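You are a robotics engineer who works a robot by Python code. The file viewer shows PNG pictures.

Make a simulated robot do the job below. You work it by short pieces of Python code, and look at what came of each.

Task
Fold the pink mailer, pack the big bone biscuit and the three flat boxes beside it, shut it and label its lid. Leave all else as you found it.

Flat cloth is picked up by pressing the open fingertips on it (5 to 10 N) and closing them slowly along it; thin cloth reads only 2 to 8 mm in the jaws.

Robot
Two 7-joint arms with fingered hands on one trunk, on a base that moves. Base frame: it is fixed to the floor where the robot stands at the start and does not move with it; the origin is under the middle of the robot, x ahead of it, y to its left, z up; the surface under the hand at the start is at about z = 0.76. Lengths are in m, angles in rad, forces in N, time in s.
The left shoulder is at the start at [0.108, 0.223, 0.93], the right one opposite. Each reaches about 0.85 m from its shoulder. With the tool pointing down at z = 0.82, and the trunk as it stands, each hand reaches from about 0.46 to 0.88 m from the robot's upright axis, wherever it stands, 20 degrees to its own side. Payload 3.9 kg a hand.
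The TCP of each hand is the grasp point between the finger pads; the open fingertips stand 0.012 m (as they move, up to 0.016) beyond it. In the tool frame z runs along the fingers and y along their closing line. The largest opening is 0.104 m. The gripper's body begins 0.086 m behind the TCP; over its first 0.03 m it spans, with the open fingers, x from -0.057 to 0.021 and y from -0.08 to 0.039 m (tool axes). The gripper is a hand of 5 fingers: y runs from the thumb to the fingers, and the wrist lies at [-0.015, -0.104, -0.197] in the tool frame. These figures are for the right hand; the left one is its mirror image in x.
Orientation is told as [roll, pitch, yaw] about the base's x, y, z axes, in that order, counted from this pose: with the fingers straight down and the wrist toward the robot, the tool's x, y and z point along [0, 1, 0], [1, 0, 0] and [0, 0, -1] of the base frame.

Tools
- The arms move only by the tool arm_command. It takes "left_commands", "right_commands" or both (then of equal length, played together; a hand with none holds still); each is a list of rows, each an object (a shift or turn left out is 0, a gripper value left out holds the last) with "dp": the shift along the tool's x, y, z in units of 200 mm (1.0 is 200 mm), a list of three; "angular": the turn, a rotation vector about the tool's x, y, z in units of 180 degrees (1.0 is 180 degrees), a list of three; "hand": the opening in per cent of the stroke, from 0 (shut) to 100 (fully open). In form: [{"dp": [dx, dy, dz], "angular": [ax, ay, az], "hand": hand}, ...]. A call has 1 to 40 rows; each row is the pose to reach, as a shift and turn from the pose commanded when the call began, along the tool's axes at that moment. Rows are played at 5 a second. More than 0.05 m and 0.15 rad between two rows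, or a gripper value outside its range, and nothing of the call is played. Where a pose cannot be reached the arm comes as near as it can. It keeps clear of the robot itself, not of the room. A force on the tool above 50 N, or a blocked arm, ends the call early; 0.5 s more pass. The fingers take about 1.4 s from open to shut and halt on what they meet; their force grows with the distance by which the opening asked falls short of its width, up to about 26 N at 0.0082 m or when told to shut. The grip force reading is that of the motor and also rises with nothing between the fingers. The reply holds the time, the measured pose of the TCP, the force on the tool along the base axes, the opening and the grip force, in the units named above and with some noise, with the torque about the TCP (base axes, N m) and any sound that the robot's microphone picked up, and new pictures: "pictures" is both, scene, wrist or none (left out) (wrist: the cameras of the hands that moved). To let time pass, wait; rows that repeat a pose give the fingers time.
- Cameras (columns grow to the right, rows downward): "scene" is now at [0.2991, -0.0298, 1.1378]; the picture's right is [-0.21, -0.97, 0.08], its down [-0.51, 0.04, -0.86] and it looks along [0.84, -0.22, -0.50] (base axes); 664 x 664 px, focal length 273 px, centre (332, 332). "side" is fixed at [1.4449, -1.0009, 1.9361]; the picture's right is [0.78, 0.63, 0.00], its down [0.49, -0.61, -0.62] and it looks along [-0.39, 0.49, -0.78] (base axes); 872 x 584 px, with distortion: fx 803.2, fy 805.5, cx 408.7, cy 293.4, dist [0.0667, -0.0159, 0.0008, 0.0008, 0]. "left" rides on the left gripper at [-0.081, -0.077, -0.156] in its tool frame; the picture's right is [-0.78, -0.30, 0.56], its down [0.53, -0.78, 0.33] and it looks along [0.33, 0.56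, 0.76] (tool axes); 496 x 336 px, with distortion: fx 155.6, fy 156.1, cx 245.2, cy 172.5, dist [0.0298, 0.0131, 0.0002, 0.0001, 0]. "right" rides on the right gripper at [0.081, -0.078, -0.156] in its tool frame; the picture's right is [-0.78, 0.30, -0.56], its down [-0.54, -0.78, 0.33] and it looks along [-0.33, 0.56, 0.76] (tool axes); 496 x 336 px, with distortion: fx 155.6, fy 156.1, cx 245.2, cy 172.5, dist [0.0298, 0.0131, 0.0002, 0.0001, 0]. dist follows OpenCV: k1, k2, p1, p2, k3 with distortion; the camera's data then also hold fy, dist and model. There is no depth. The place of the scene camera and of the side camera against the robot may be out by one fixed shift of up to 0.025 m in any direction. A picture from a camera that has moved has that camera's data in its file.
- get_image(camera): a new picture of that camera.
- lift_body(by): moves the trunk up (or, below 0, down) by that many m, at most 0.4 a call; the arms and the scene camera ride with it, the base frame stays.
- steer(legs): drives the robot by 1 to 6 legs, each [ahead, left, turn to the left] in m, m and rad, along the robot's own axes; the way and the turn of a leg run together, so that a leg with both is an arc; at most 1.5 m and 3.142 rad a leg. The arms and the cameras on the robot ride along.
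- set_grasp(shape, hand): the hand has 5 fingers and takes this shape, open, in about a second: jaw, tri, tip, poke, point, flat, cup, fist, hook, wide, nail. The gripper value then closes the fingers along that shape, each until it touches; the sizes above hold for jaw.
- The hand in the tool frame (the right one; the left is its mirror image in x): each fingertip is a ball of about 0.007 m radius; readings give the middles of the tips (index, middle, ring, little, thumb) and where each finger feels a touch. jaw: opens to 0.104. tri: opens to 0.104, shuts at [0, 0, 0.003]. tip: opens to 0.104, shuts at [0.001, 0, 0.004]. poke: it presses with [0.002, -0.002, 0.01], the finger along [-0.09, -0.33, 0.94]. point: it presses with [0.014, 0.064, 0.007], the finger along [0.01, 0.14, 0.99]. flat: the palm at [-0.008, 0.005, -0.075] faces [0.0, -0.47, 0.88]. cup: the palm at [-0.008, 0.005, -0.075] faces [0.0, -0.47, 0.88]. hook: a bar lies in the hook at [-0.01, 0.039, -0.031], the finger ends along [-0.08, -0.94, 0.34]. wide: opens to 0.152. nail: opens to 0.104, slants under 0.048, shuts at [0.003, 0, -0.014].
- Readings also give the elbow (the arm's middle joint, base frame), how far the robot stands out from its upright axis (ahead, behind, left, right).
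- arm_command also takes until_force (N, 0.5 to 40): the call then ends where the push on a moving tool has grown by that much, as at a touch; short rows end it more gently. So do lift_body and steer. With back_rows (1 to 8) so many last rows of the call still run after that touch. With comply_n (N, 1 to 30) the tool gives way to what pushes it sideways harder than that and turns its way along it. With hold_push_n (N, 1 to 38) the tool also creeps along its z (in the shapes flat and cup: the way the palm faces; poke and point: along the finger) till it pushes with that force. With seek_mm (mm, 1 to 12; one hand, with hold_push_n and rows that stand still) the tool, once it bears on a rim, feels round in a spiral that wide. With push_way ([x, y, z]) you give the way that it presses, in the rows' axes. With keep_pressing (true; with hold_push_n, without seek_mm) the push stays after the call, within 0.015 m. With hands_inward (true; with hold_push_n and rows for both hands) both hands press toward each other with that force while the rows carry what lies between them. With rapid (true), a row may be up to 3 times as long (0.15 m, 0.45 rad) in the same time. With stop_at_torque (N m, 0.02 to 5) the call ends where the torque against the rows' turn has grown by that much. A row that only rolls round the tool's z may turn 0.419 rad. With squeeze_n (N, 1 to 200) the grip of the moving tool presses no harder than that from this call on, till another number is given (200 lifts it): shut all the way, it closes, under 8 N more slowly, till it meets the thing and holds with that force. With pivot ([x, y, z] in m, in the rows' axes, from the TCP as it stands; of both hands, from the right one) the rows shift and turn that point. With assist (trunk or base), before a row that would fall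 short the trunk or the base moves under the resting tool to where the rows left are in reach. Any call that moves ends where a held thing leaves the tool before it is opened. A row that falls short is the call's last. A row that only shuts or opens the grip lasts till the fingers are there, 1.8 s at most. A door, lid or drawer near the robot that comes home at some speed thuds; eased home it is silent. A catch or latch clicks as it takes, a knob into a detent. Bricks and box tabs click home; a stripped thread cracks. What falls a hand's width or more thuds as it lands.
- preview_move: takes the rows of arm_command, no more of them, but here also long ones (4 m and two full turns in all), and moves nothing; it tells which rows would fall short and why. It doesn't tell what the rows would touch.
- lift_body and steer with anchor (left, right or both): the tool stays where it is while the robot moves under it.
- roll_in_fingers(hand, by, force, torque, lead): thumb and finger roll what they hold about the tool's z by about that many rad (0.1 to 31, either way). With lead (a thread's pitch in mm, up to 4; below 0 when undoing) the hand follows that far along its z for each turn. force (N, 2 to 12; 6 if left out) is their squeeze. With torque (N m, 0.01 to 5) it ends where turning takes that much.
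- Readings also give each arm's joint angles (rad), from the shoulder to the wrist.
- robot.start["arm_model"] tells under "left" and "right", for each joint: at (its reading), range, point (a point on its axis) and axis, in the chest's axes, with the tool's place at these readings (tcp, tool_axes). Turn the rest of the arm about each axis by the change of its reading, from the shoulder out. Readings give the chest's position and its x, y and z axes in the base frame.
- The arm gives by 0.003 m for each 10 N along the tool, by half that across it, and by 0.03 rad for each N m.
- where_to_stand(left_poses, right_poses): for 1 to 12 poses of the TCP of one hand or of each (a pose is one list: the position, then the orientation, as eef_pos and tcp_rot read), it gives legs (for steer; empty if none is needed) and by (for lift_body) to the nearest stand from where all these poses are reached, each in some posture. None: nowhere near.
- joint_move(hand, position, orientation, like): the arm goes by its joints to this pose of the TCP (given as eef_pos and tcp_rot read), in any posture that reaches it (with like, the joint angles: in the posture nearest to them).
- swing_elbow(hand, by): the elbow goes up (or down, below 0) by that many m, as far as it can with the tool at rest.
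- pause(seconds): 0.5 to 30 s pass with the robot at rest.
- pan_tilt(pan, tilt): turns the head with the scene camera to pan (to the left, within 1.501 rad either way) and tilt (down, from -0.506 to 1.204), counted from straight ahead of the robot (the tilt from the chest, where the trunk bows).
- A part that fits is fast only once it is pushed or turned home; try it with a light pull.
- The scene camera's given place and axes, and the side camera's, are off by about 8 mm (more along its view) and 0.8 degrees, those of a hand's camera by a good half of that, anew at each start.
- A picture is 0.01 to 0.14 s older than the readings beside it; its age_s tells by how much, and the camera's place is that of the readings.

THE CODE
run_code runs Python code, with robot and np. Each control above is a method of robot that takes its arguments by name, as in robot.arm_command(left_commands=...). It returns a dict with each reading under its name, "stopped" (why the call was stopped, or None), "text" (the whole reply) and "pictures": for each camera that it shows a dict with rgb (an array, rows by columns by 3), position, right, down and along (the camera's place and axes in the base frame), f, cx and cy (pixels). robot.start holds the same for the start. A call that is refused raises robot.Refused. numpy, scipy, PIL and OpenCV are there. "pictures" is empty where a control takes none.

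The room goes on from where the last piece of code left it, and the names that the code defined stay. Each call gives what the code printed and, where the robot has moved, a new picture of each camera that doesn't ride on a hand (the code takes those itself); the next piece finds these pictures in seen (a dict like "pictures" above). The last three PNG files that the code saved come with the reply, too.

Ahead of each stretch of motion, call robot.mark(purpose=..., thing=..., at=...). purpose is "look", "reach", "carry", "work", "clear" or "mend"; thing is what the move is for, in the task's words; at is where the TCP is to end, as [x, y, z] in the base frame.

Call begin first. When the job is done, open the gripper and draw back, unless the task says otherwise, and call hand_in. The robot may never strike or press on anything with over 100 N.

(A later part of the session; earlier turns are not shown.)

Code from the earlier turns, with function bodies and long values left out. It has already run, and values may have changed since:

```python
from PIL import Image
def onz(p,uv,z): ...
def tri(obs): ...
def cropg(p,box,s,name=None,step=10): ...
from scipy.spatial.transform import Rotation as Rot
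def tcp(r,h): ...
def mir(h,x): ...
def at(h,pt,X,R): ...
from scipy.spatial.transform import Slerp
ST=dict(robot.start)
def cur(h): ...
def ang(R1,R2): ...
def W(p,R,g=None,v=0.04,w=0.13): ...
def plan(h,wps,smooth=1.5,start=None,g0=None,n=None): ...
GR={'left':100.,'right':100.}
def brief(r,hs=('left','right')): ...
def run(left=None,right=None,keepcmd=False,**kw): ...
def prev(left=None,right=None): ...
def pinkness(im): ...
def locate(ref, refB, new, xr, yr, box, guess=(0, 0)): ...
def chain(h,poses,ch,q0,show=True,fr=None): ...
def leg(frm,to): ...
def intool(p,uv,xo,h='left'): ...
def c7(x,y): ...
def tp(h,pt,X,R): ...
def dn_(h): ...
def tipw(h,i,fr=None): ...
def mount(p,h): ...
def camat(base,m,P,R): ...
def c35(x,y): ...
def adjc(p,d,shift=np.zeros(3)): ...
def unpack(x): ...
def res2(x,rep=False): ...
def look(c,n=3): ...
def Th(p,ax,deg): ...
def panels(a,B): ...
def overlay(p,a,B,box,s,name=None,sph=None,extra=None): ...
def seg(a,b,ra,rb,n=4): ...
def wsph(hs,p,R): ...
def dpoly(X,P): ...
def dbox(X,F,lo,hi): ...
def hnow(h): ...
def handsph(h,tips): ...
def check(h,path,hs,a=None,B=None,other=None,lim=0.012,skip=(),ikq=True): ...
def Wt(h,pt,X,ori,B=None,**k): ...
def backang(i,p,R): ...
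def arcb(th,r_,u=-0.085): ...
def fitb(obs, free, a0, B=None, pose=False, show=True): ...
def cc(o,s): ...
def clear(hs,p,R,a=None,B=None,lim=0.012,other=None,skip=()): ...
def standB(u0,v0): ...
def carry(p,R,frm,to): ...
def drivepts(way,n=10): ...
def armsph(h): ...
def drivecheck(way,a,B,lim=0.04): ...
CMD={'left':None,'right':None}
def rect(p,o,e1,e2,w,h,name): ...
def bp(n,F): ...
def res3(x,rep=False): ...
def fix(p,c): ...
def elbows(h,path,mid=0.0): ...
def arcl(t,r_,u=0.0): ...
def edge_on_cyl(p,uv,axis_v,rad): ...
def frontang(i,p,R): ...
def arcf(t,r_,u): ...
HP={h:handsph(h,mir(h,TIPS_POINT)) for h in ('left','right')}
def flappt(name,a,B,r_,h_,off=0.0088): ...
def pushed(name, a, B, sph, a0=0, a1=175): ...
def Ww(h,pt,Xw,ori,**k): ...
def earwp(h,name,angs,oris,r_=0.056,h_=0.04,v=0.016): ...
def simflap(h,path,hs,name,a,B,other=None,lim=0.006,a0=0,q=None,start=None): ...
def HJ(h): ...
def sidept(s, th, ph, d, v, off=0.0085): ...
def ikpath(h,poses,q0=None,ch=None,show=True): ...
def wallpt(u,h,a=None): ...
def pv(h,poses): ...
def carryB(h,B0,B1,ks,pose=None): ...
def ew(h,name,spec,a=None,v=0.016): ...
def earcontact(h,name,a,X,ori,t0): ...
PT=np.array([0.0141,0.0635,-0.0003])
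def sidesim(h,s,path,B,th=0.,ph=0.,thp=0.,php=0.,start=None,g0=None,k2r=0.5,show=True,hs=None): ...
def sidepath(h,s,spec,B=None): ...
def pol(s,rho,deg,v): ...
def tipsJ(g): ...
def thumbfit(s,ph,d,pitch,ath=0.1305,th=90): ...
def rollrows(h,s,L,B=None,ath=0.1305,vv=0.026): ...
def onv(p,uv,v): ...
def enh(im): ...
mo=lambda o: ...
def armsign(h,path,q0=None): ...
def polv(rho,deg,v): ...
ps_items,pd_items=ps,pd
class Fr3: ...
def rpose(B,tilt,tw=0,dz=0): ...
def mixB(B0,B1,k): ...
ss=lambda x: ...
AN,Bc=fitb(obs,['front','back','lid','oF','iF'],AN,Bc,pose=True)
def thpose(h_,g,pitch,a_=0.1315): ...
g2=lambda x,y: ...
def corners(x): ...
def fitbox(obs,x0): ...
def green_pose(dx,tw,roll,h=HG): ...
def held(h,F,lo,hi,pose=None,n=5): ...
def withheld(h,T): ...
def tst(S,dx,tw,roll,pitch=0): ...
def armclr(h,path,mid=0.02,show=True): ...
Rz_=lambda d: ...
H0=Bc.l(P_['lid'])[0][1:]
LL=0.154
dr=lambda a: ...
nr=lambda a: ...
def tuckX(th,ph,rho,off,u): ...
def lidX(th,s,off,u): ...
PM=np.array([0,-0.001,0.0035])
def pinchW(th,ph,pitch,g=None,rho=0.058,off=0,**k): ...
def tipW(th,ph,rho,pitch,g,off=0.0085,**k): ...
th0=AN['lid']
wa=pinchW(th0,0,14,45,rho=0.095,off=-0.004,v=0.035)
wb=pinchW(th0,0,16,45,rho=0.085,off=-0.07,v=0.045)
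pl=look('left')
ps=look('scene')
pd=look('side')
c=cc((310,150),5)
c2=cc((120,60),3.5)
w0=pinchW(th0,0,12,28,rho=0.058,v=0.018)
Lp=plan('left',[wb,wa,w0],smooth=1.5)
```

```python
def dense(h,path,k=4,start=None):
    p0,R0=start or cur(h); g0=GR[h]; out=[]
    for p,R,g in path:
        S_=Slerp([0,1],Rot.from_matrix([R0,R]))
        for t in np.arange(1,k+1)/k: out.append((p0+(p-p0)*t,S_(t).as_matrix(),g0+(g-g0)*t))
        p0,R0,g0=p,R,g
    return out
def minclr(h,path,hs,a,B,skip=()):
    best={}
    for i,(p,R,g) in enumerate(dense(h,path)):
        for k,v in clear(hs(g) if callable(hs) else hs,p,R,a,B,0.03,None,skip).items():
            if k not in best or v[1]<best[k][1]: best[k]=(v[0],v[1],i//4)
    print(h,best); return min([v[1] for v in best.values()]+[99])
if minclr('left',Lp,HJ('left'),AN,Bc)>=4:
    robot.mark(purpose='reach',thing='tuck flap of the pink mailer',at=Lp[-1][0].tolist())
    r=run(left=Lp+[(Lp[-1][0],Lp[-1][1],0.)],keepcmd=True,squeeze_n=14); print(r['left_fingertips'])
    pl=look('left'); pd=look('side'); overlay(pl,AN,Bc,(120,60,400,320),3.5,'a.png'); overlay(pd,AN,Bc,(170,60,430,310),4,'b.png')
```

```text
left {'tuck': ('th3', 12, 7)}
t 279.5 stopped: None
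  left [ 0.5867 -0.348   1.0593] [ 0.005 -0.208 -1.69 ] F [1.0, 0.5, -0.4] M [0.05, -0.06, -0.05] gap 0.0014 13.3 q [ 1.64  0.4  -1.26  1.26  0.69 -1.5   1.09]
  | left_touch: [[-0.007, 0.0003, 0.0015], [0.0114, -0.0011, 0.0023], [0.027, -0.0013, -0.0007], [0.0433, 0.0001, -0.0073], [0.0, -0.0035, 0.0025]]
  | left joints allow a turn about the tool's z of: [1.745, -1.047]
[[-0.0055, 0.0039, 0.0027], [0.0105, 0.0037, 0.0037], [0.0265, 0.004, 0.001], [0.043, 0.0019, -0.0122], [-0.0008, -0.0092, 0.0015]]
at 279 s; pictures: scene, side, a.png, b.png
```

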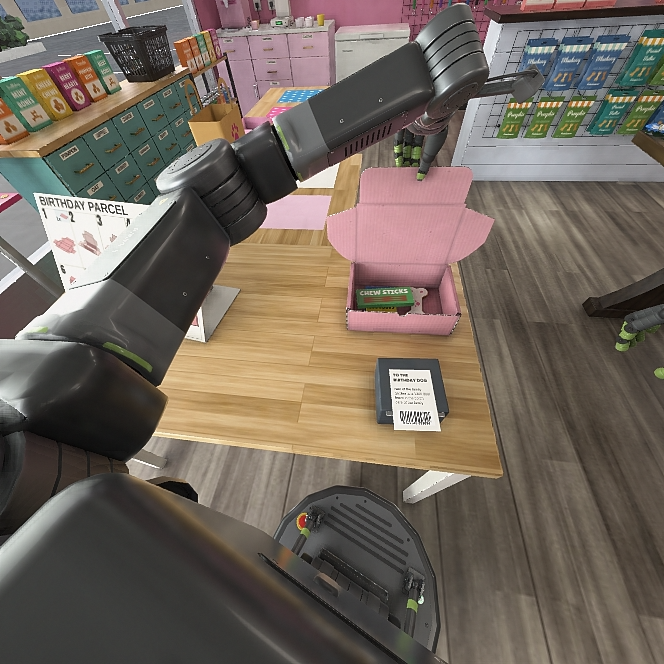

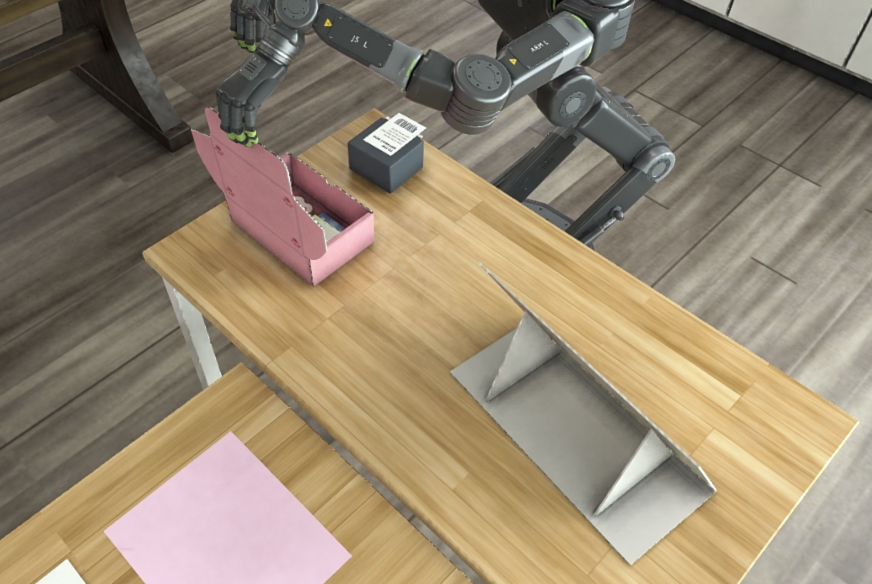

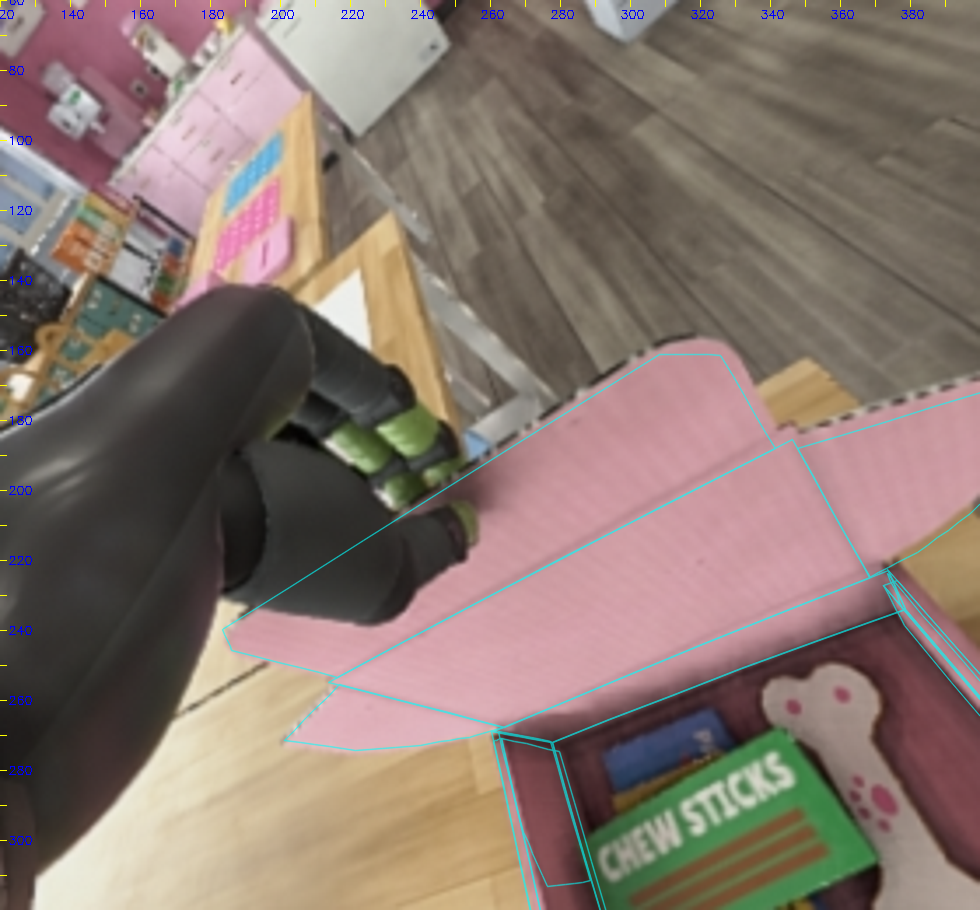

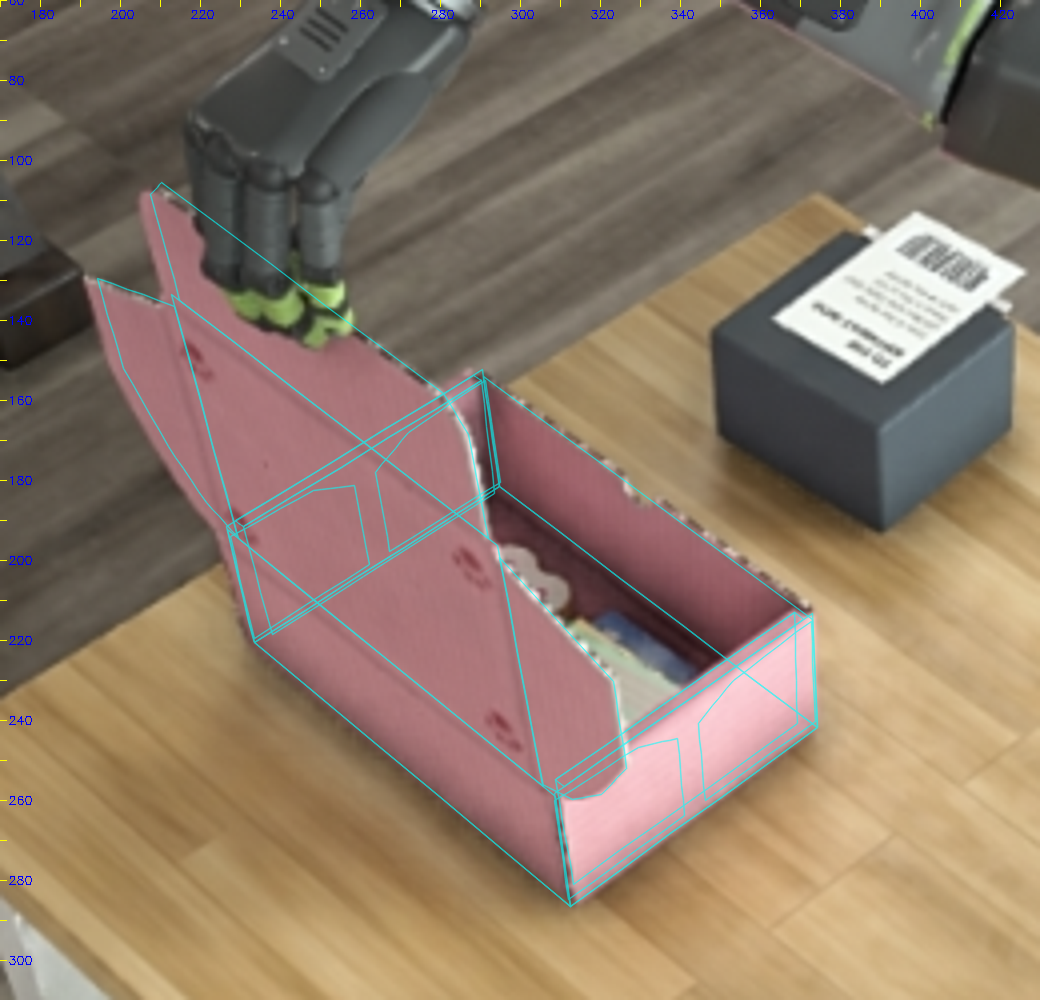

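```python
c=cc((170,60),4)
AN,Bc=fitb([(pd,'floor',0,c(246,641)),(pd,'floor',1,c(572,905)),(pd,'wN',4,c(85,277)),(pd,'wF',4,c(613,681)),(pd,'wF',3,c(627,767)),(pd,'floor',2,c(815,727))],['lid'],AN,Bc,pose=True)
CMD['left']=None; pL,RL=cur('left'); X=Bc.l(pL+RL@mir('left',PM)); print(X, X[1:]-H0, np.linalg.norm(X[1:]-H0)-LL, np.degrees(np.arctan2(*(X[1:]-H0))))
RHO=np.linalg.norm(X[1:]-H0)-LL; UT=X[0]
FOLD=[pinchW(1.5,15,27,0,rho=RHO,v=0.022),pinchW(4,30,39,0,rho=RHO,v=0.022),pinchW(6,46,49,0,rho=RHO,v=0.02),pinchW(7,60,54,0,rho=RHO,v=0.02)]
Lp=plan('left',FOLD,smooth=1.0); r=prev(left=Lp)
if 'every row is in reach' in r['text']:
    robot.mark(purpose='work',thing='tuck flap of the pink mailer',at=tipW(7,120,0.054,55,30)['p'].tolist())
    r=run(left=Lp,keepcmd=True); print(r['left_fingertips'])
    A2={**AN,'lid':7,'tuck':60}
    pl=look('left'); pd=look('side'); ps=look('scene'); overlay(pl,A2,Bc,(120,60,480,335),3,'a.png'); overlay(pd,A2,Bc,(170,60,430,310),4,'b.png'); overlay(ps,A2,Bc,(310,150,520,350),5,'c.png')
```

```text
{'lid': -2.4} pose [-1.8 -0.8  0.7] res [0.7, 0.7, -0.6, -0.2, 0.8, 1.1, -0.2, -0.2, -0.3, -0.3, -0.4, -0.8]
[-0.00785632 -0.08790896  0.29271788] [-0.00743496  0.2154182 ] 0.06154646986585044 -1.9767271773693034
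7 rows: every row is in reach
left fingertips at the last pose, as now bent (base frame): [[0.588, -0.267, 1.019], [0.605, -0.269, 1.019], [0.621, -0.269, 1.02], [0.638, -0.259, 1.027], [0.593, -0.259, 1.009]]
t 281.3 stopped: None
  left [ 0.5939 -0.2598  1.0213] [ 0.002 -0.95  -1.675] F [0.2, 2.6, 6.3] M [-0.02, -0.16, 0.05] gap 0.0017 14.4 q [ 1.48  0.5  -1.65  1.89 -0.18 -1.77  1.67]
  | left_touch: [[-0.0059, -0.0002, 0.0039], [0.0109, 0.0005, 0.0042], [0.0271, -0.0017, 0.0015], -, [-0.0006, -0.0048, 0.002]]
  | left joints allow a turn about the tool's z of: [1.92, -1.571]
[[-0.0055, 0.0039, 0.0027], [0.0105, 0.0037, 0.0037], [0.0266, 0.0037, 0.0], [0.043, 0.0019, -0.0122], [-0.0008, -0.0092, 0.0015]]
at 281 s; pictures: scene, side, a.png, b.png, c.png
```

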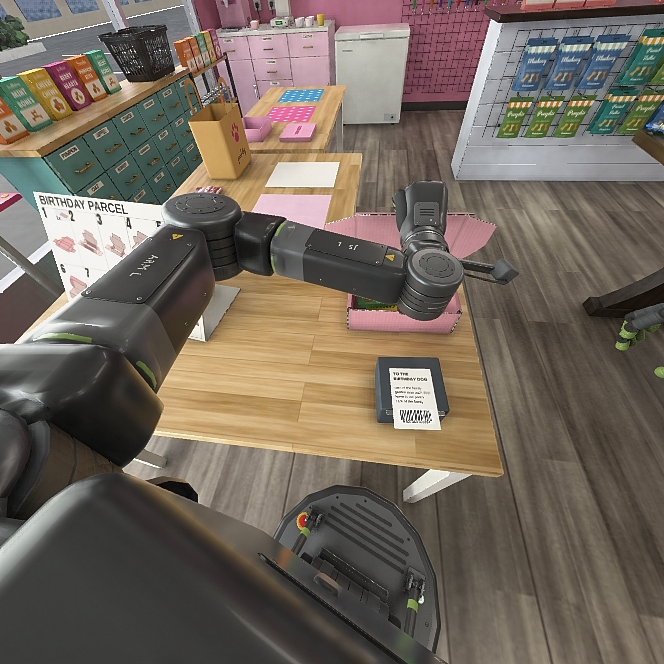

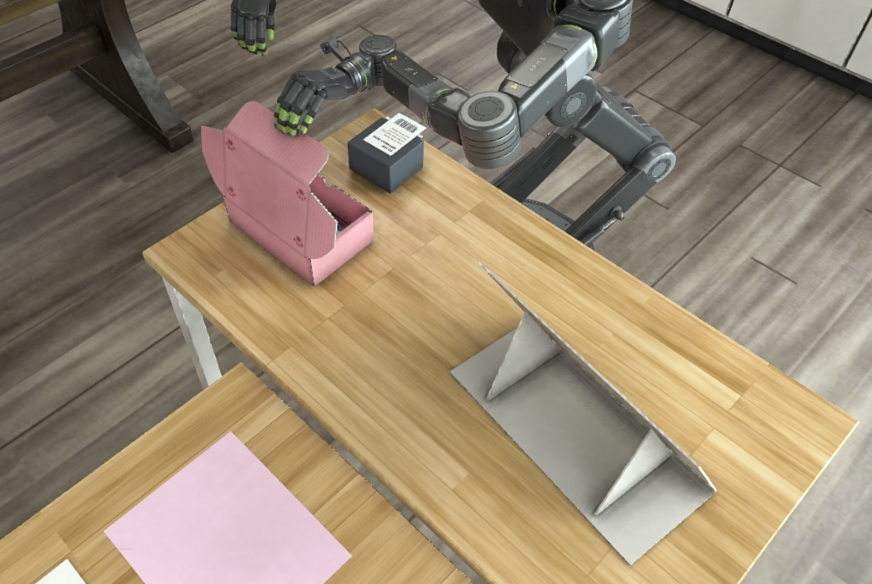

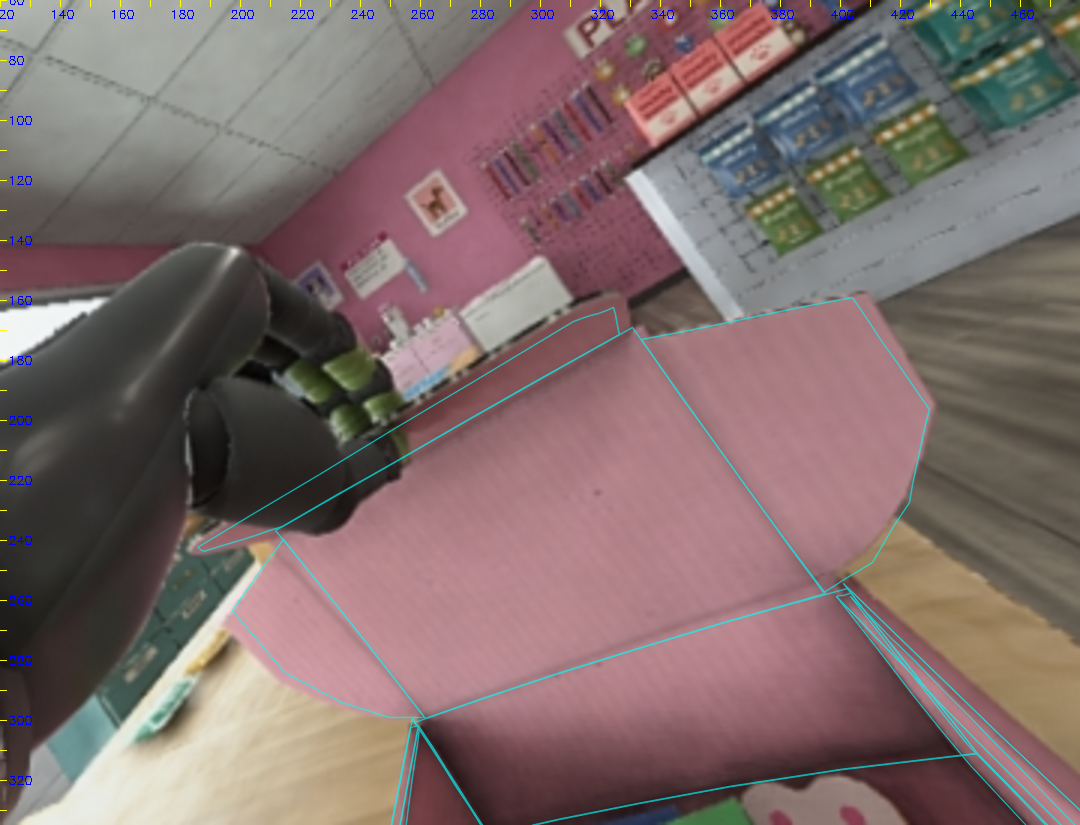

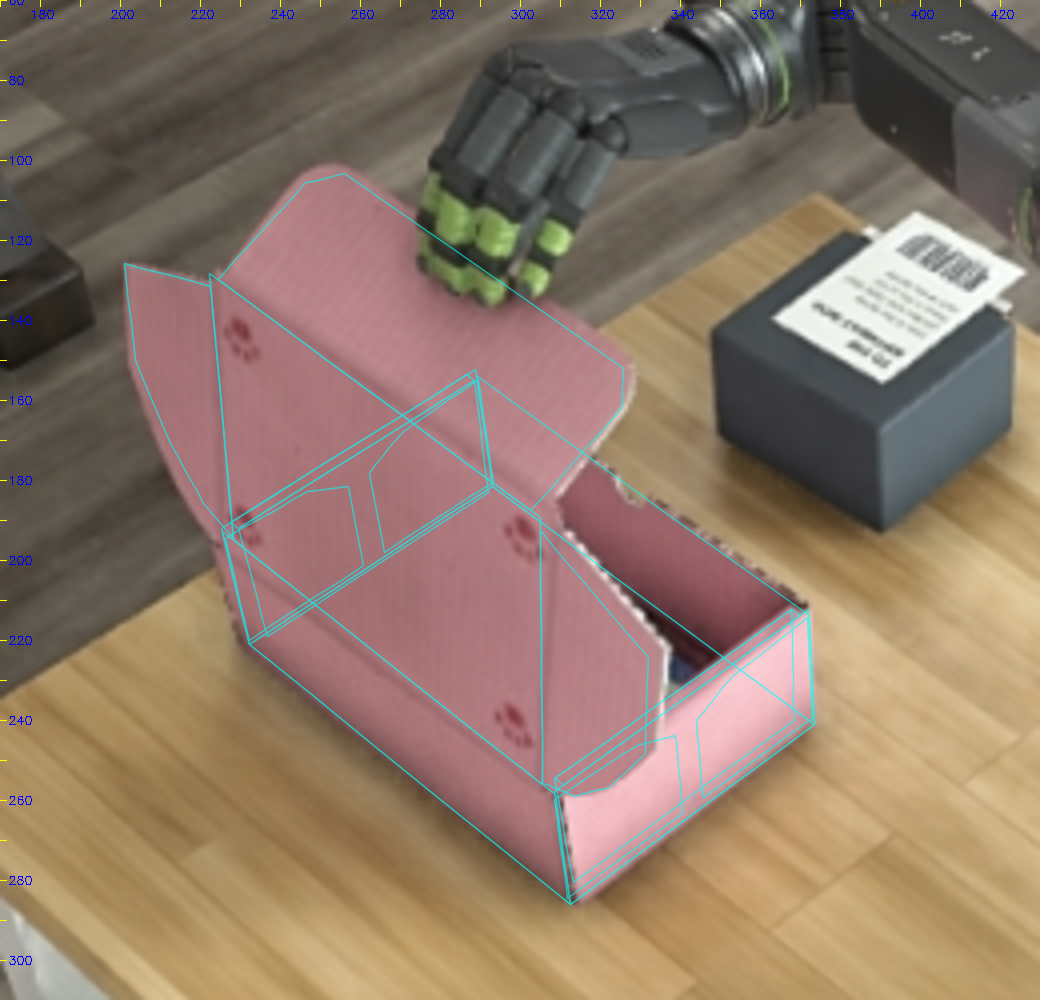

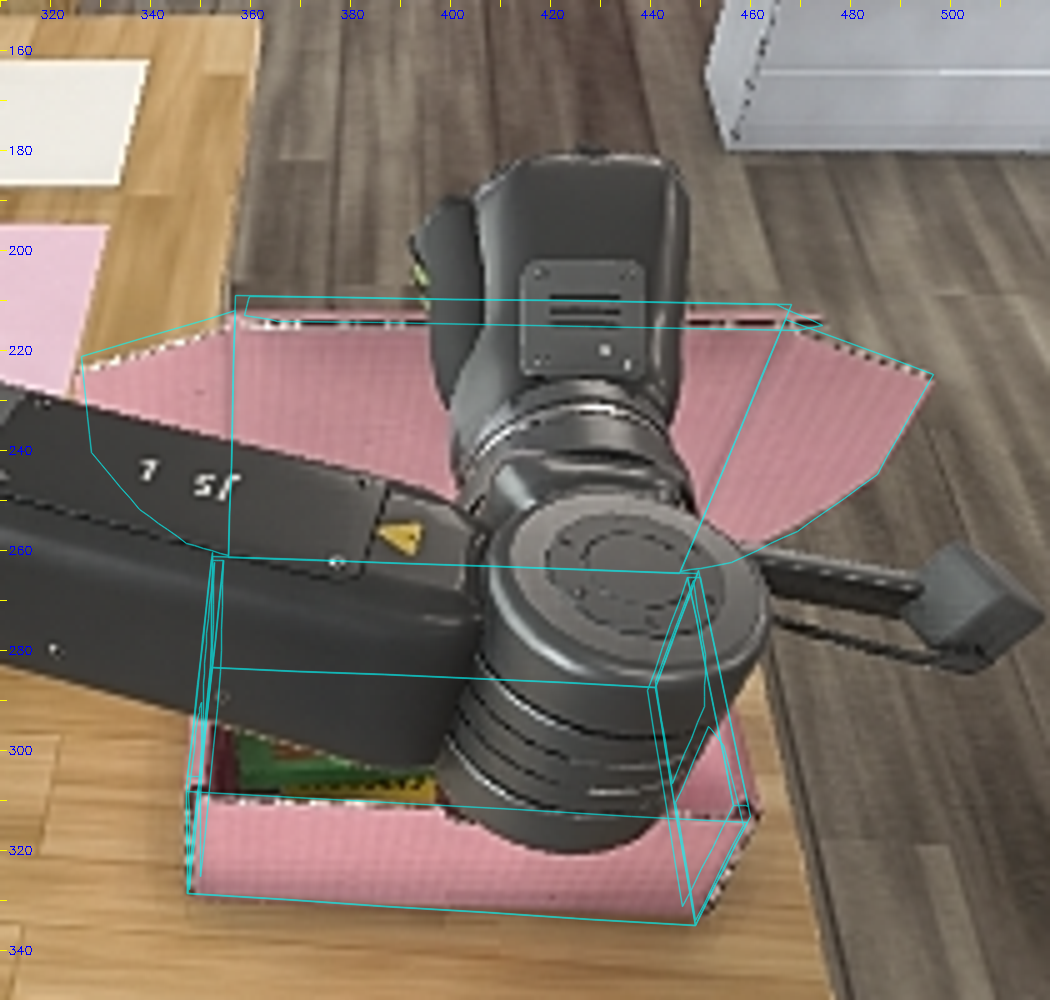

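```python
c=cc((170,60),4)
AN,Bc=fitb([(pd,'floor',0,c(242,642)),(pd,'floor',1,c(573,905)),(pd,'wN',4,c(125,263)),(pd,'wF',4,c(667,648)),(pd,'wF',3,c(657,748)),(pd,'floor',2,c(812,722)),(pd,'tuck',2,c(345,166)),(pd,'tuck',3,c(632,357))],['lid','tuck'],{**AN,'lid':8,'tuck':55},Bc,pose=True)
pL,RL=cur('left'); pm,Rm=tcp(ST,'left'); print('cmd-meas',pL-pm)
X=Bc.l(pL+RL@mir('left',PM)); UT=X[0]; print(X,tuckX(AN['lid'],AN['tuck'],RHO,0,UT))
TH=9
FOLD2=[pinchW(TH,76,62,0,rho=RHO,v=0.02),tipW(TH,86,0.061,62,8,off=0.007,v=0.018),tipW(TH,97,0.059,60,20,off=0.0075,v=0.018),tipW(TH,108,0.057,58,30,off=0.0078,v=0.016),tipW(TH,121,0.055,56,30,off=0.008,v=0.014)]
Lp=plan('left',FOLD2,smooth=1.0); r=prev(left=Lp)
for p,R,g in Lp: 
    T_=Bc.l(p+mir('left',tipsJ(g))@R.T); print(round(g),np.round(T_[1,1:],4),np.round(T_[4,1:],4))
check('left',Lp,HJ('left'),{**AN,'lid':TH,'tuck':121},Bc,lim=0.012,skip=('tuck',))
```

```text
{'lid': 9.7, 'tuck': 54.8} pose [-1.  -1.   1.3] res [0.5, 1.6, 0.1, -0.5, 0.2, 0.3, -0.9, 0.1, -0.3, -0.2, -0.0, -0.6, 0.4, -0.1, 0.1, -0.3]
cmd-meas [ 0.00133144 -0.00327169 -0.00128273]
[-0.00703873 -0.00380163  0.2541999 ] [-0.00703873  0.00105196  0.25561017]
6 rows: every row is in reach
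left fingertips at the last pose, as now bent (base frame): [[0.588, -0.259, 0.946], [0.605, -0.26, 0.945], [0.621, -0.259, 0.947], [0.638, -0.249, 0.953], [0.594, -0.251, 0.935]]
0 [-0.005   0.2526] [0.004  0.2405]
3 [0.002  0.2384] [0.0113 0.2231]
12 [0.004  0.2272] [0.0184 0.2033]
24 [0.0007 0.2165] [0.0221 0.1828]
30 [-0.0053  0.2058] [0.0209 0.1677]
30 [-0.0091  0.2002] [0.0178 0.1626]
    left 6 rows, end q [ 1.13  0.46 -1.47  1.78 -0.52 -1.7   1.59] elbow [ 0.93 -0.08  0.99]
at 281 s; pictures: scene, side
```

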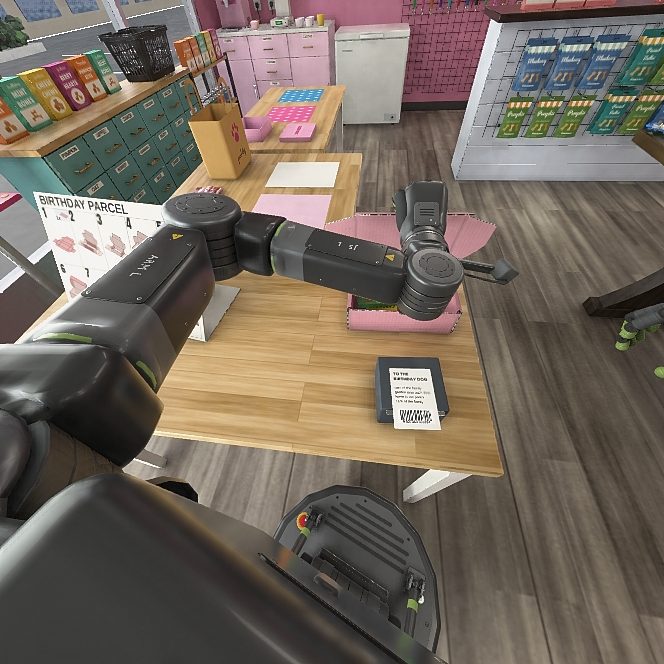

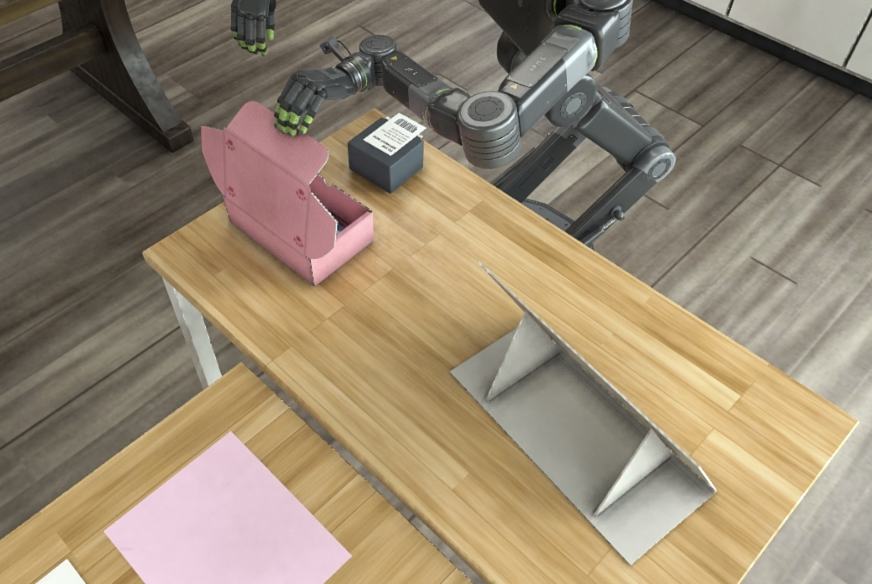

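```python
Lp=plan('left',FOLD2,smooth=1.0,n=7); Lp=[(p,R,g if g>4 else 0.) for p,R,g in Lp]; print([round(g) for _,_,g in Lp])
r=run(left=Lp,keepcmd=True); print(r['left_fingertips'])
A2={**AN,'lid':TH,'tuck':121}
pl=look('left'); pd=look('side'); ps=look('scene'); overlay(pl,A2,Bc,(120,60,480,335),3,'a.png'); overlay(pd,A2,Bc,(170,60,430,310),4,'b.png'); overlay(ps,A2,Bc,(310,150,520,350),5,'c.png')
```

```text
[0, 0, 8, 17, 27, 30, 30]
t 283.2 stopped: None
  left [ 0.5934 -0.2522  0.9472] [-0.023 -0.984 -1.629] F [0.5, 1.1, 3.6] M [-0.13, 0.01, 0.0] gap 0.036 0.0 q [ 1.34  0.45 -1.74  1.79 -0.35 -1.8   1.8 ]
  | left_touch: [[-0.0099, 0.0295, 0.0116], [0.0155, 0.0262, 0.0105], -, -, -]
  | left joints allow a turn about the tool's z of: [2.094, -1.92]
[[-0.0055, 0.0275, 0.0044], [0.0097, 0.0288, 0.0025], [0.0269, 0.023, -0.0002], [0.0428, 0.0244, -0.0121], [-0.0002, -0.024, 0.0027]]
at 283 s; pictures: scene, side, a.png, b.png, c.png
```

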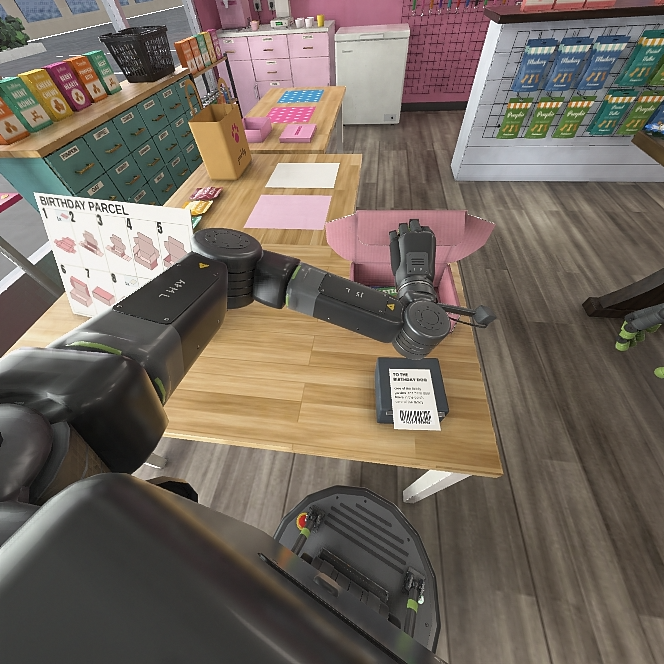

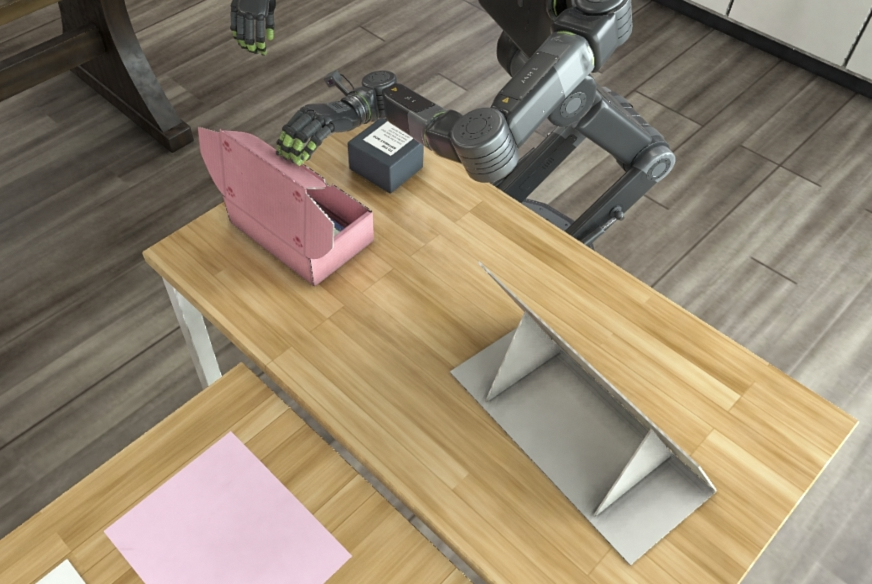

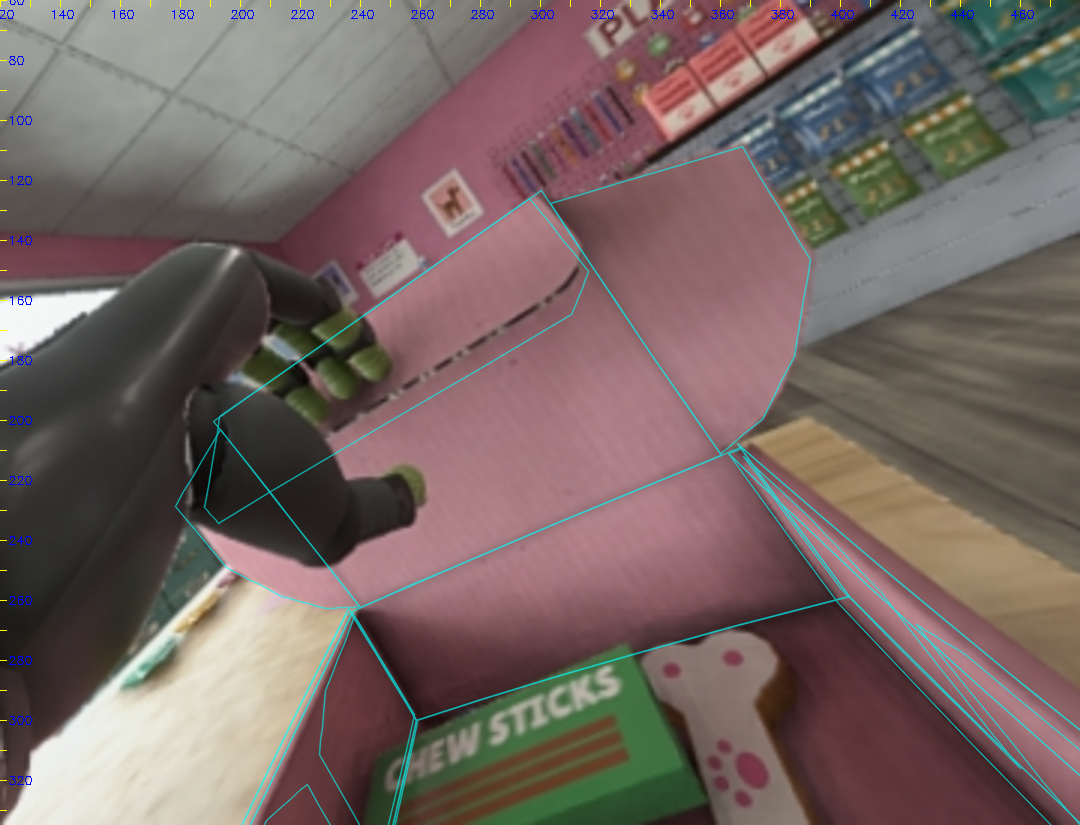

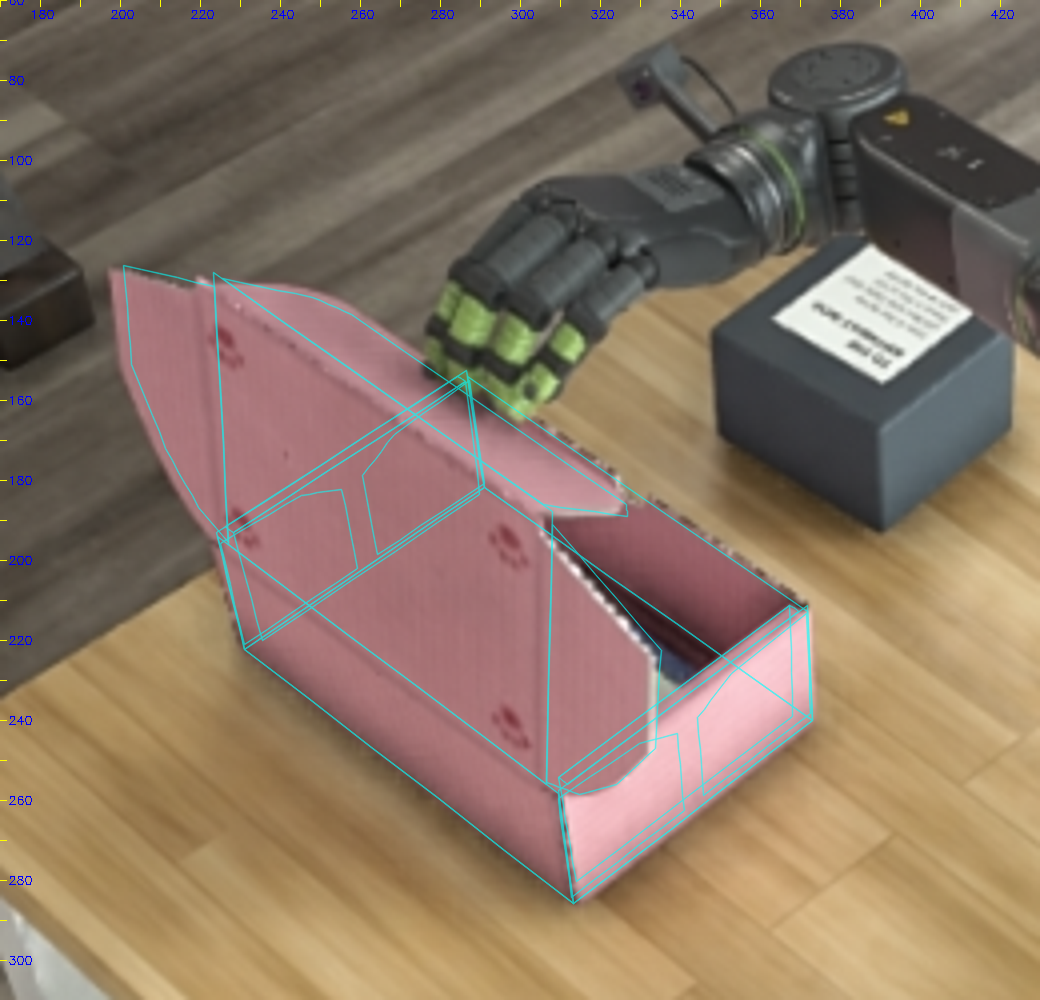

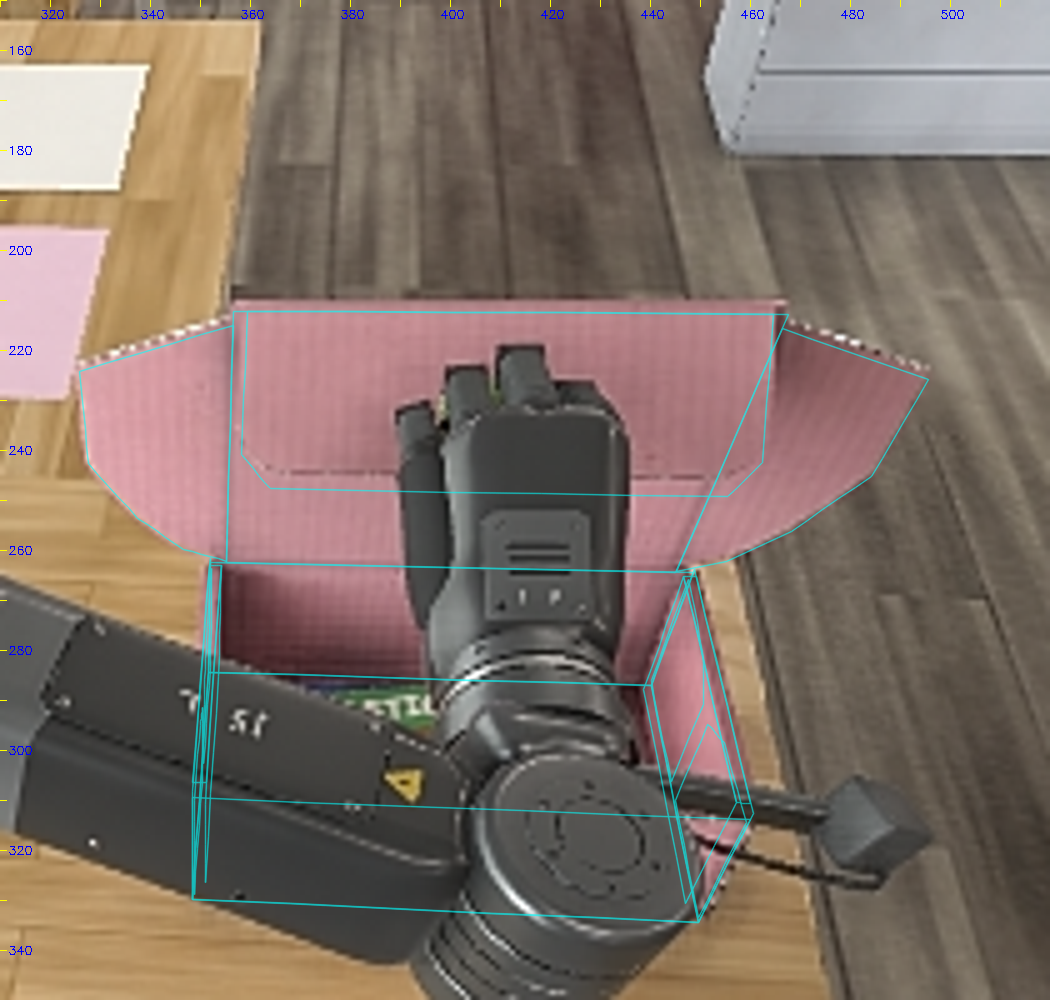

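```python
def wingX(sg,th,ph,s,d,off):
    t,p=np.radians(th),np.radians(ph); es=np.array([0,np.sin(t),np.cos(t)]); m=np.array([0,np.cos(t),-np.sin(t)]); uh=np.array([sg,0,0.])
    return np.r_[sg*0.113,H0]+s*es+d*(np.cos(p)*uh+np.sin(p)*m)+off*(np.sin(p)*uh-np.cos(p)*m)
PSI=57; PW=44
def oriW(h,psi=PSI,pitch=PW): return Bc.ori(-180+psi,pitch) if h=='left' else Bc.ori(-psi,pitch)
SG={'left':1,'right':-1}
def edgeX(h,th,ph,o=0.012,gap=0.0,s=0.106):
    sg=SG[h]; a=np.radians(PSI); f=np.array([-sg*np.cos(a),-np.sin(a),0]); nf=np.array([-sg*np.sin(a),np.cos(a),0])
    return wingX(sg,th,ph,s,0.067,0)-(0.0088+gap)*nf+o*f
def fW(h,X,R=None,**k): return W(*at(h,PT,Bc.w(X),oriW(h) if R is None else R),**k)
for h in ('left','right'):
    print(h); P_=[fW(h,edgeX(h,-2,0,-0.04,0.014)),fW(h,edgeX(h,-2,0)),fW(h,edgeX(h,10,45)),fW(h,wingX(SG[h],12,99,0.106,0.047,0.0088)),fW(h,wingX(SG[h],58,99,0.106,0.047,0.0088))]
    ikpath(h,[(w['p'],w['R']) for w in P_])
    for w,a in zip(P_,[(-2,0),(-2,0),(10,45),(12,99),(58,99)]):
        print('      ',np.round(w['p'],3),clear(HP[h],w['p'],w['R'],{**AN,'lid':a[0],'wN':a[1],'wF':a[1],'tuck':72},Bc,0.015))
```

```text
left
   e 0.000 an 0.00 [ 1.32  1.45 -1.78  1.85 -1.05 -0.42  2.51] margin 0.49 j6 elb [1.2  0.02 1.12] wr [ 1.   -0.16  0.97]
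   e 0.000 an 0.00 [ 1.31  1.3  -1.71  1.74 -0.88 -0.4   2.36] margin 0.64 j6 elb [ 1.17 -0.01  1.1 ] wr [ 0.95 -0.19  0.97]
   e 0.000 an 0.00 [ 1.25  1.37 -1.74  1.99 -0.77 -0.59  2.18] margin 0.52 j3 elb [1.18 0.   1.1 ] wr [ 0.94 -0.12  0.96]
   e 0.000 an 0.00 [ 1.22  1.26 -1.72  2.06 -0.63 -0.72  2.02] margin 0.46 j3 elb [ 1.16 -0.02  1.09] wr [ 0.9  -0.1   0.96]
   e 0.000 an 0.00 [ 0.98  1.19 -1.73  2.02 -0.9  -0.88  2.16] margin 0.50 j3 elb [ 1.15 -0.02  1.05] wr [ 0.9  -0.05  0.88]
       [ 0.856 -0.315  0.902] {}
       [ 0.814 -0.347  0.902] {'wF': ('idx3', 0)}
       [ 0.8   -0.277  0.892] {'wF': ('idx3', 1)}
       [ 0.754 -0.255  0.89 ] {'wF': ('idx3', 0)}
       [ 0.758 -0.209  0.812] {'front': ('th3', 9), 'eFF': ('th3', 11), 'oF': ('idx3', 7), 'sF': ('idx3', 5), 'iF': ('idx3', 5), 'wF': ('idx3', 0)}
right
   e 0.000 an 0.00 [ 1.16  0.18 -0.48  0.48  1.92 -0.92 -1.52] margin 0.45 j3 elb [0.36 0.18 1.  ] wr [ 0.23 -0.1   0.97]
   e 0.007 an 0.00 [ 1.34 -0.02 -0.06  0.06  1.6  -0.93 -1.74] margin 0.03 j3 elb [0.4  0.13 1.06] wr [ 0.27 -0.13  0.97]
   e 0.036 an 0.12 [ 1.3   0.02  0.16  0.05  1.41 -1.09 -1.78] margin 0.02 j3 elb [0.39 0.14 1.05] wr [ 0.25 -0.11  0.95]
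   e 0.056 an 0.18 [ 1.28 -0.04  0.26  0.05  1.31 -1.11 -1.79] margin 0.02 j3 elb [0.4  0.14 1.04] wr [ 0.28 -0.12  0.93]
   e 0.060 an 0.20 [ 1.11 -0.01  0.41  0.05  1.29 -1.18 -2.  ] margin 0.02 j3 elb [0.4  0.16 0.99] wr [ 0.28 -0.07  0.83]
       [ 0.343 -0.274  0.902] {}
       [ 0.38  -0.313  0.902] {'wN': ('idx3', 0)}
       [ 0.405 -0.246  0.892] {'wN': ('idx3', 1)}
       [ 0.453 -0.232  0.89 ] {'wN': ('idx3', 0)}
       [ 0.457 -0.185  0.812] {'front': ('th3', 9), 'eFN': ('th3', 11), 'oN': ('idx3', 6), 'sN': ('idx3', 5), 'iN': ('idx3', 5), 'wN': ('idx3', 0)}
at 283 s; pictures: none, as the robot has not moved
```

```python
pr=look('right',5); ps=look('scene',5)
cropg(ps,(365,345,465,445),10,'a.png',5); Image.fromarray(pr['rgb']).resize((1240,840),Image.BICUBIC).save('b.png')
cropg(pd_items,(340,100,440,200),10,'c.png',5)
```

```text
at 284 s; pictures: a.png, b.png, c.png
```

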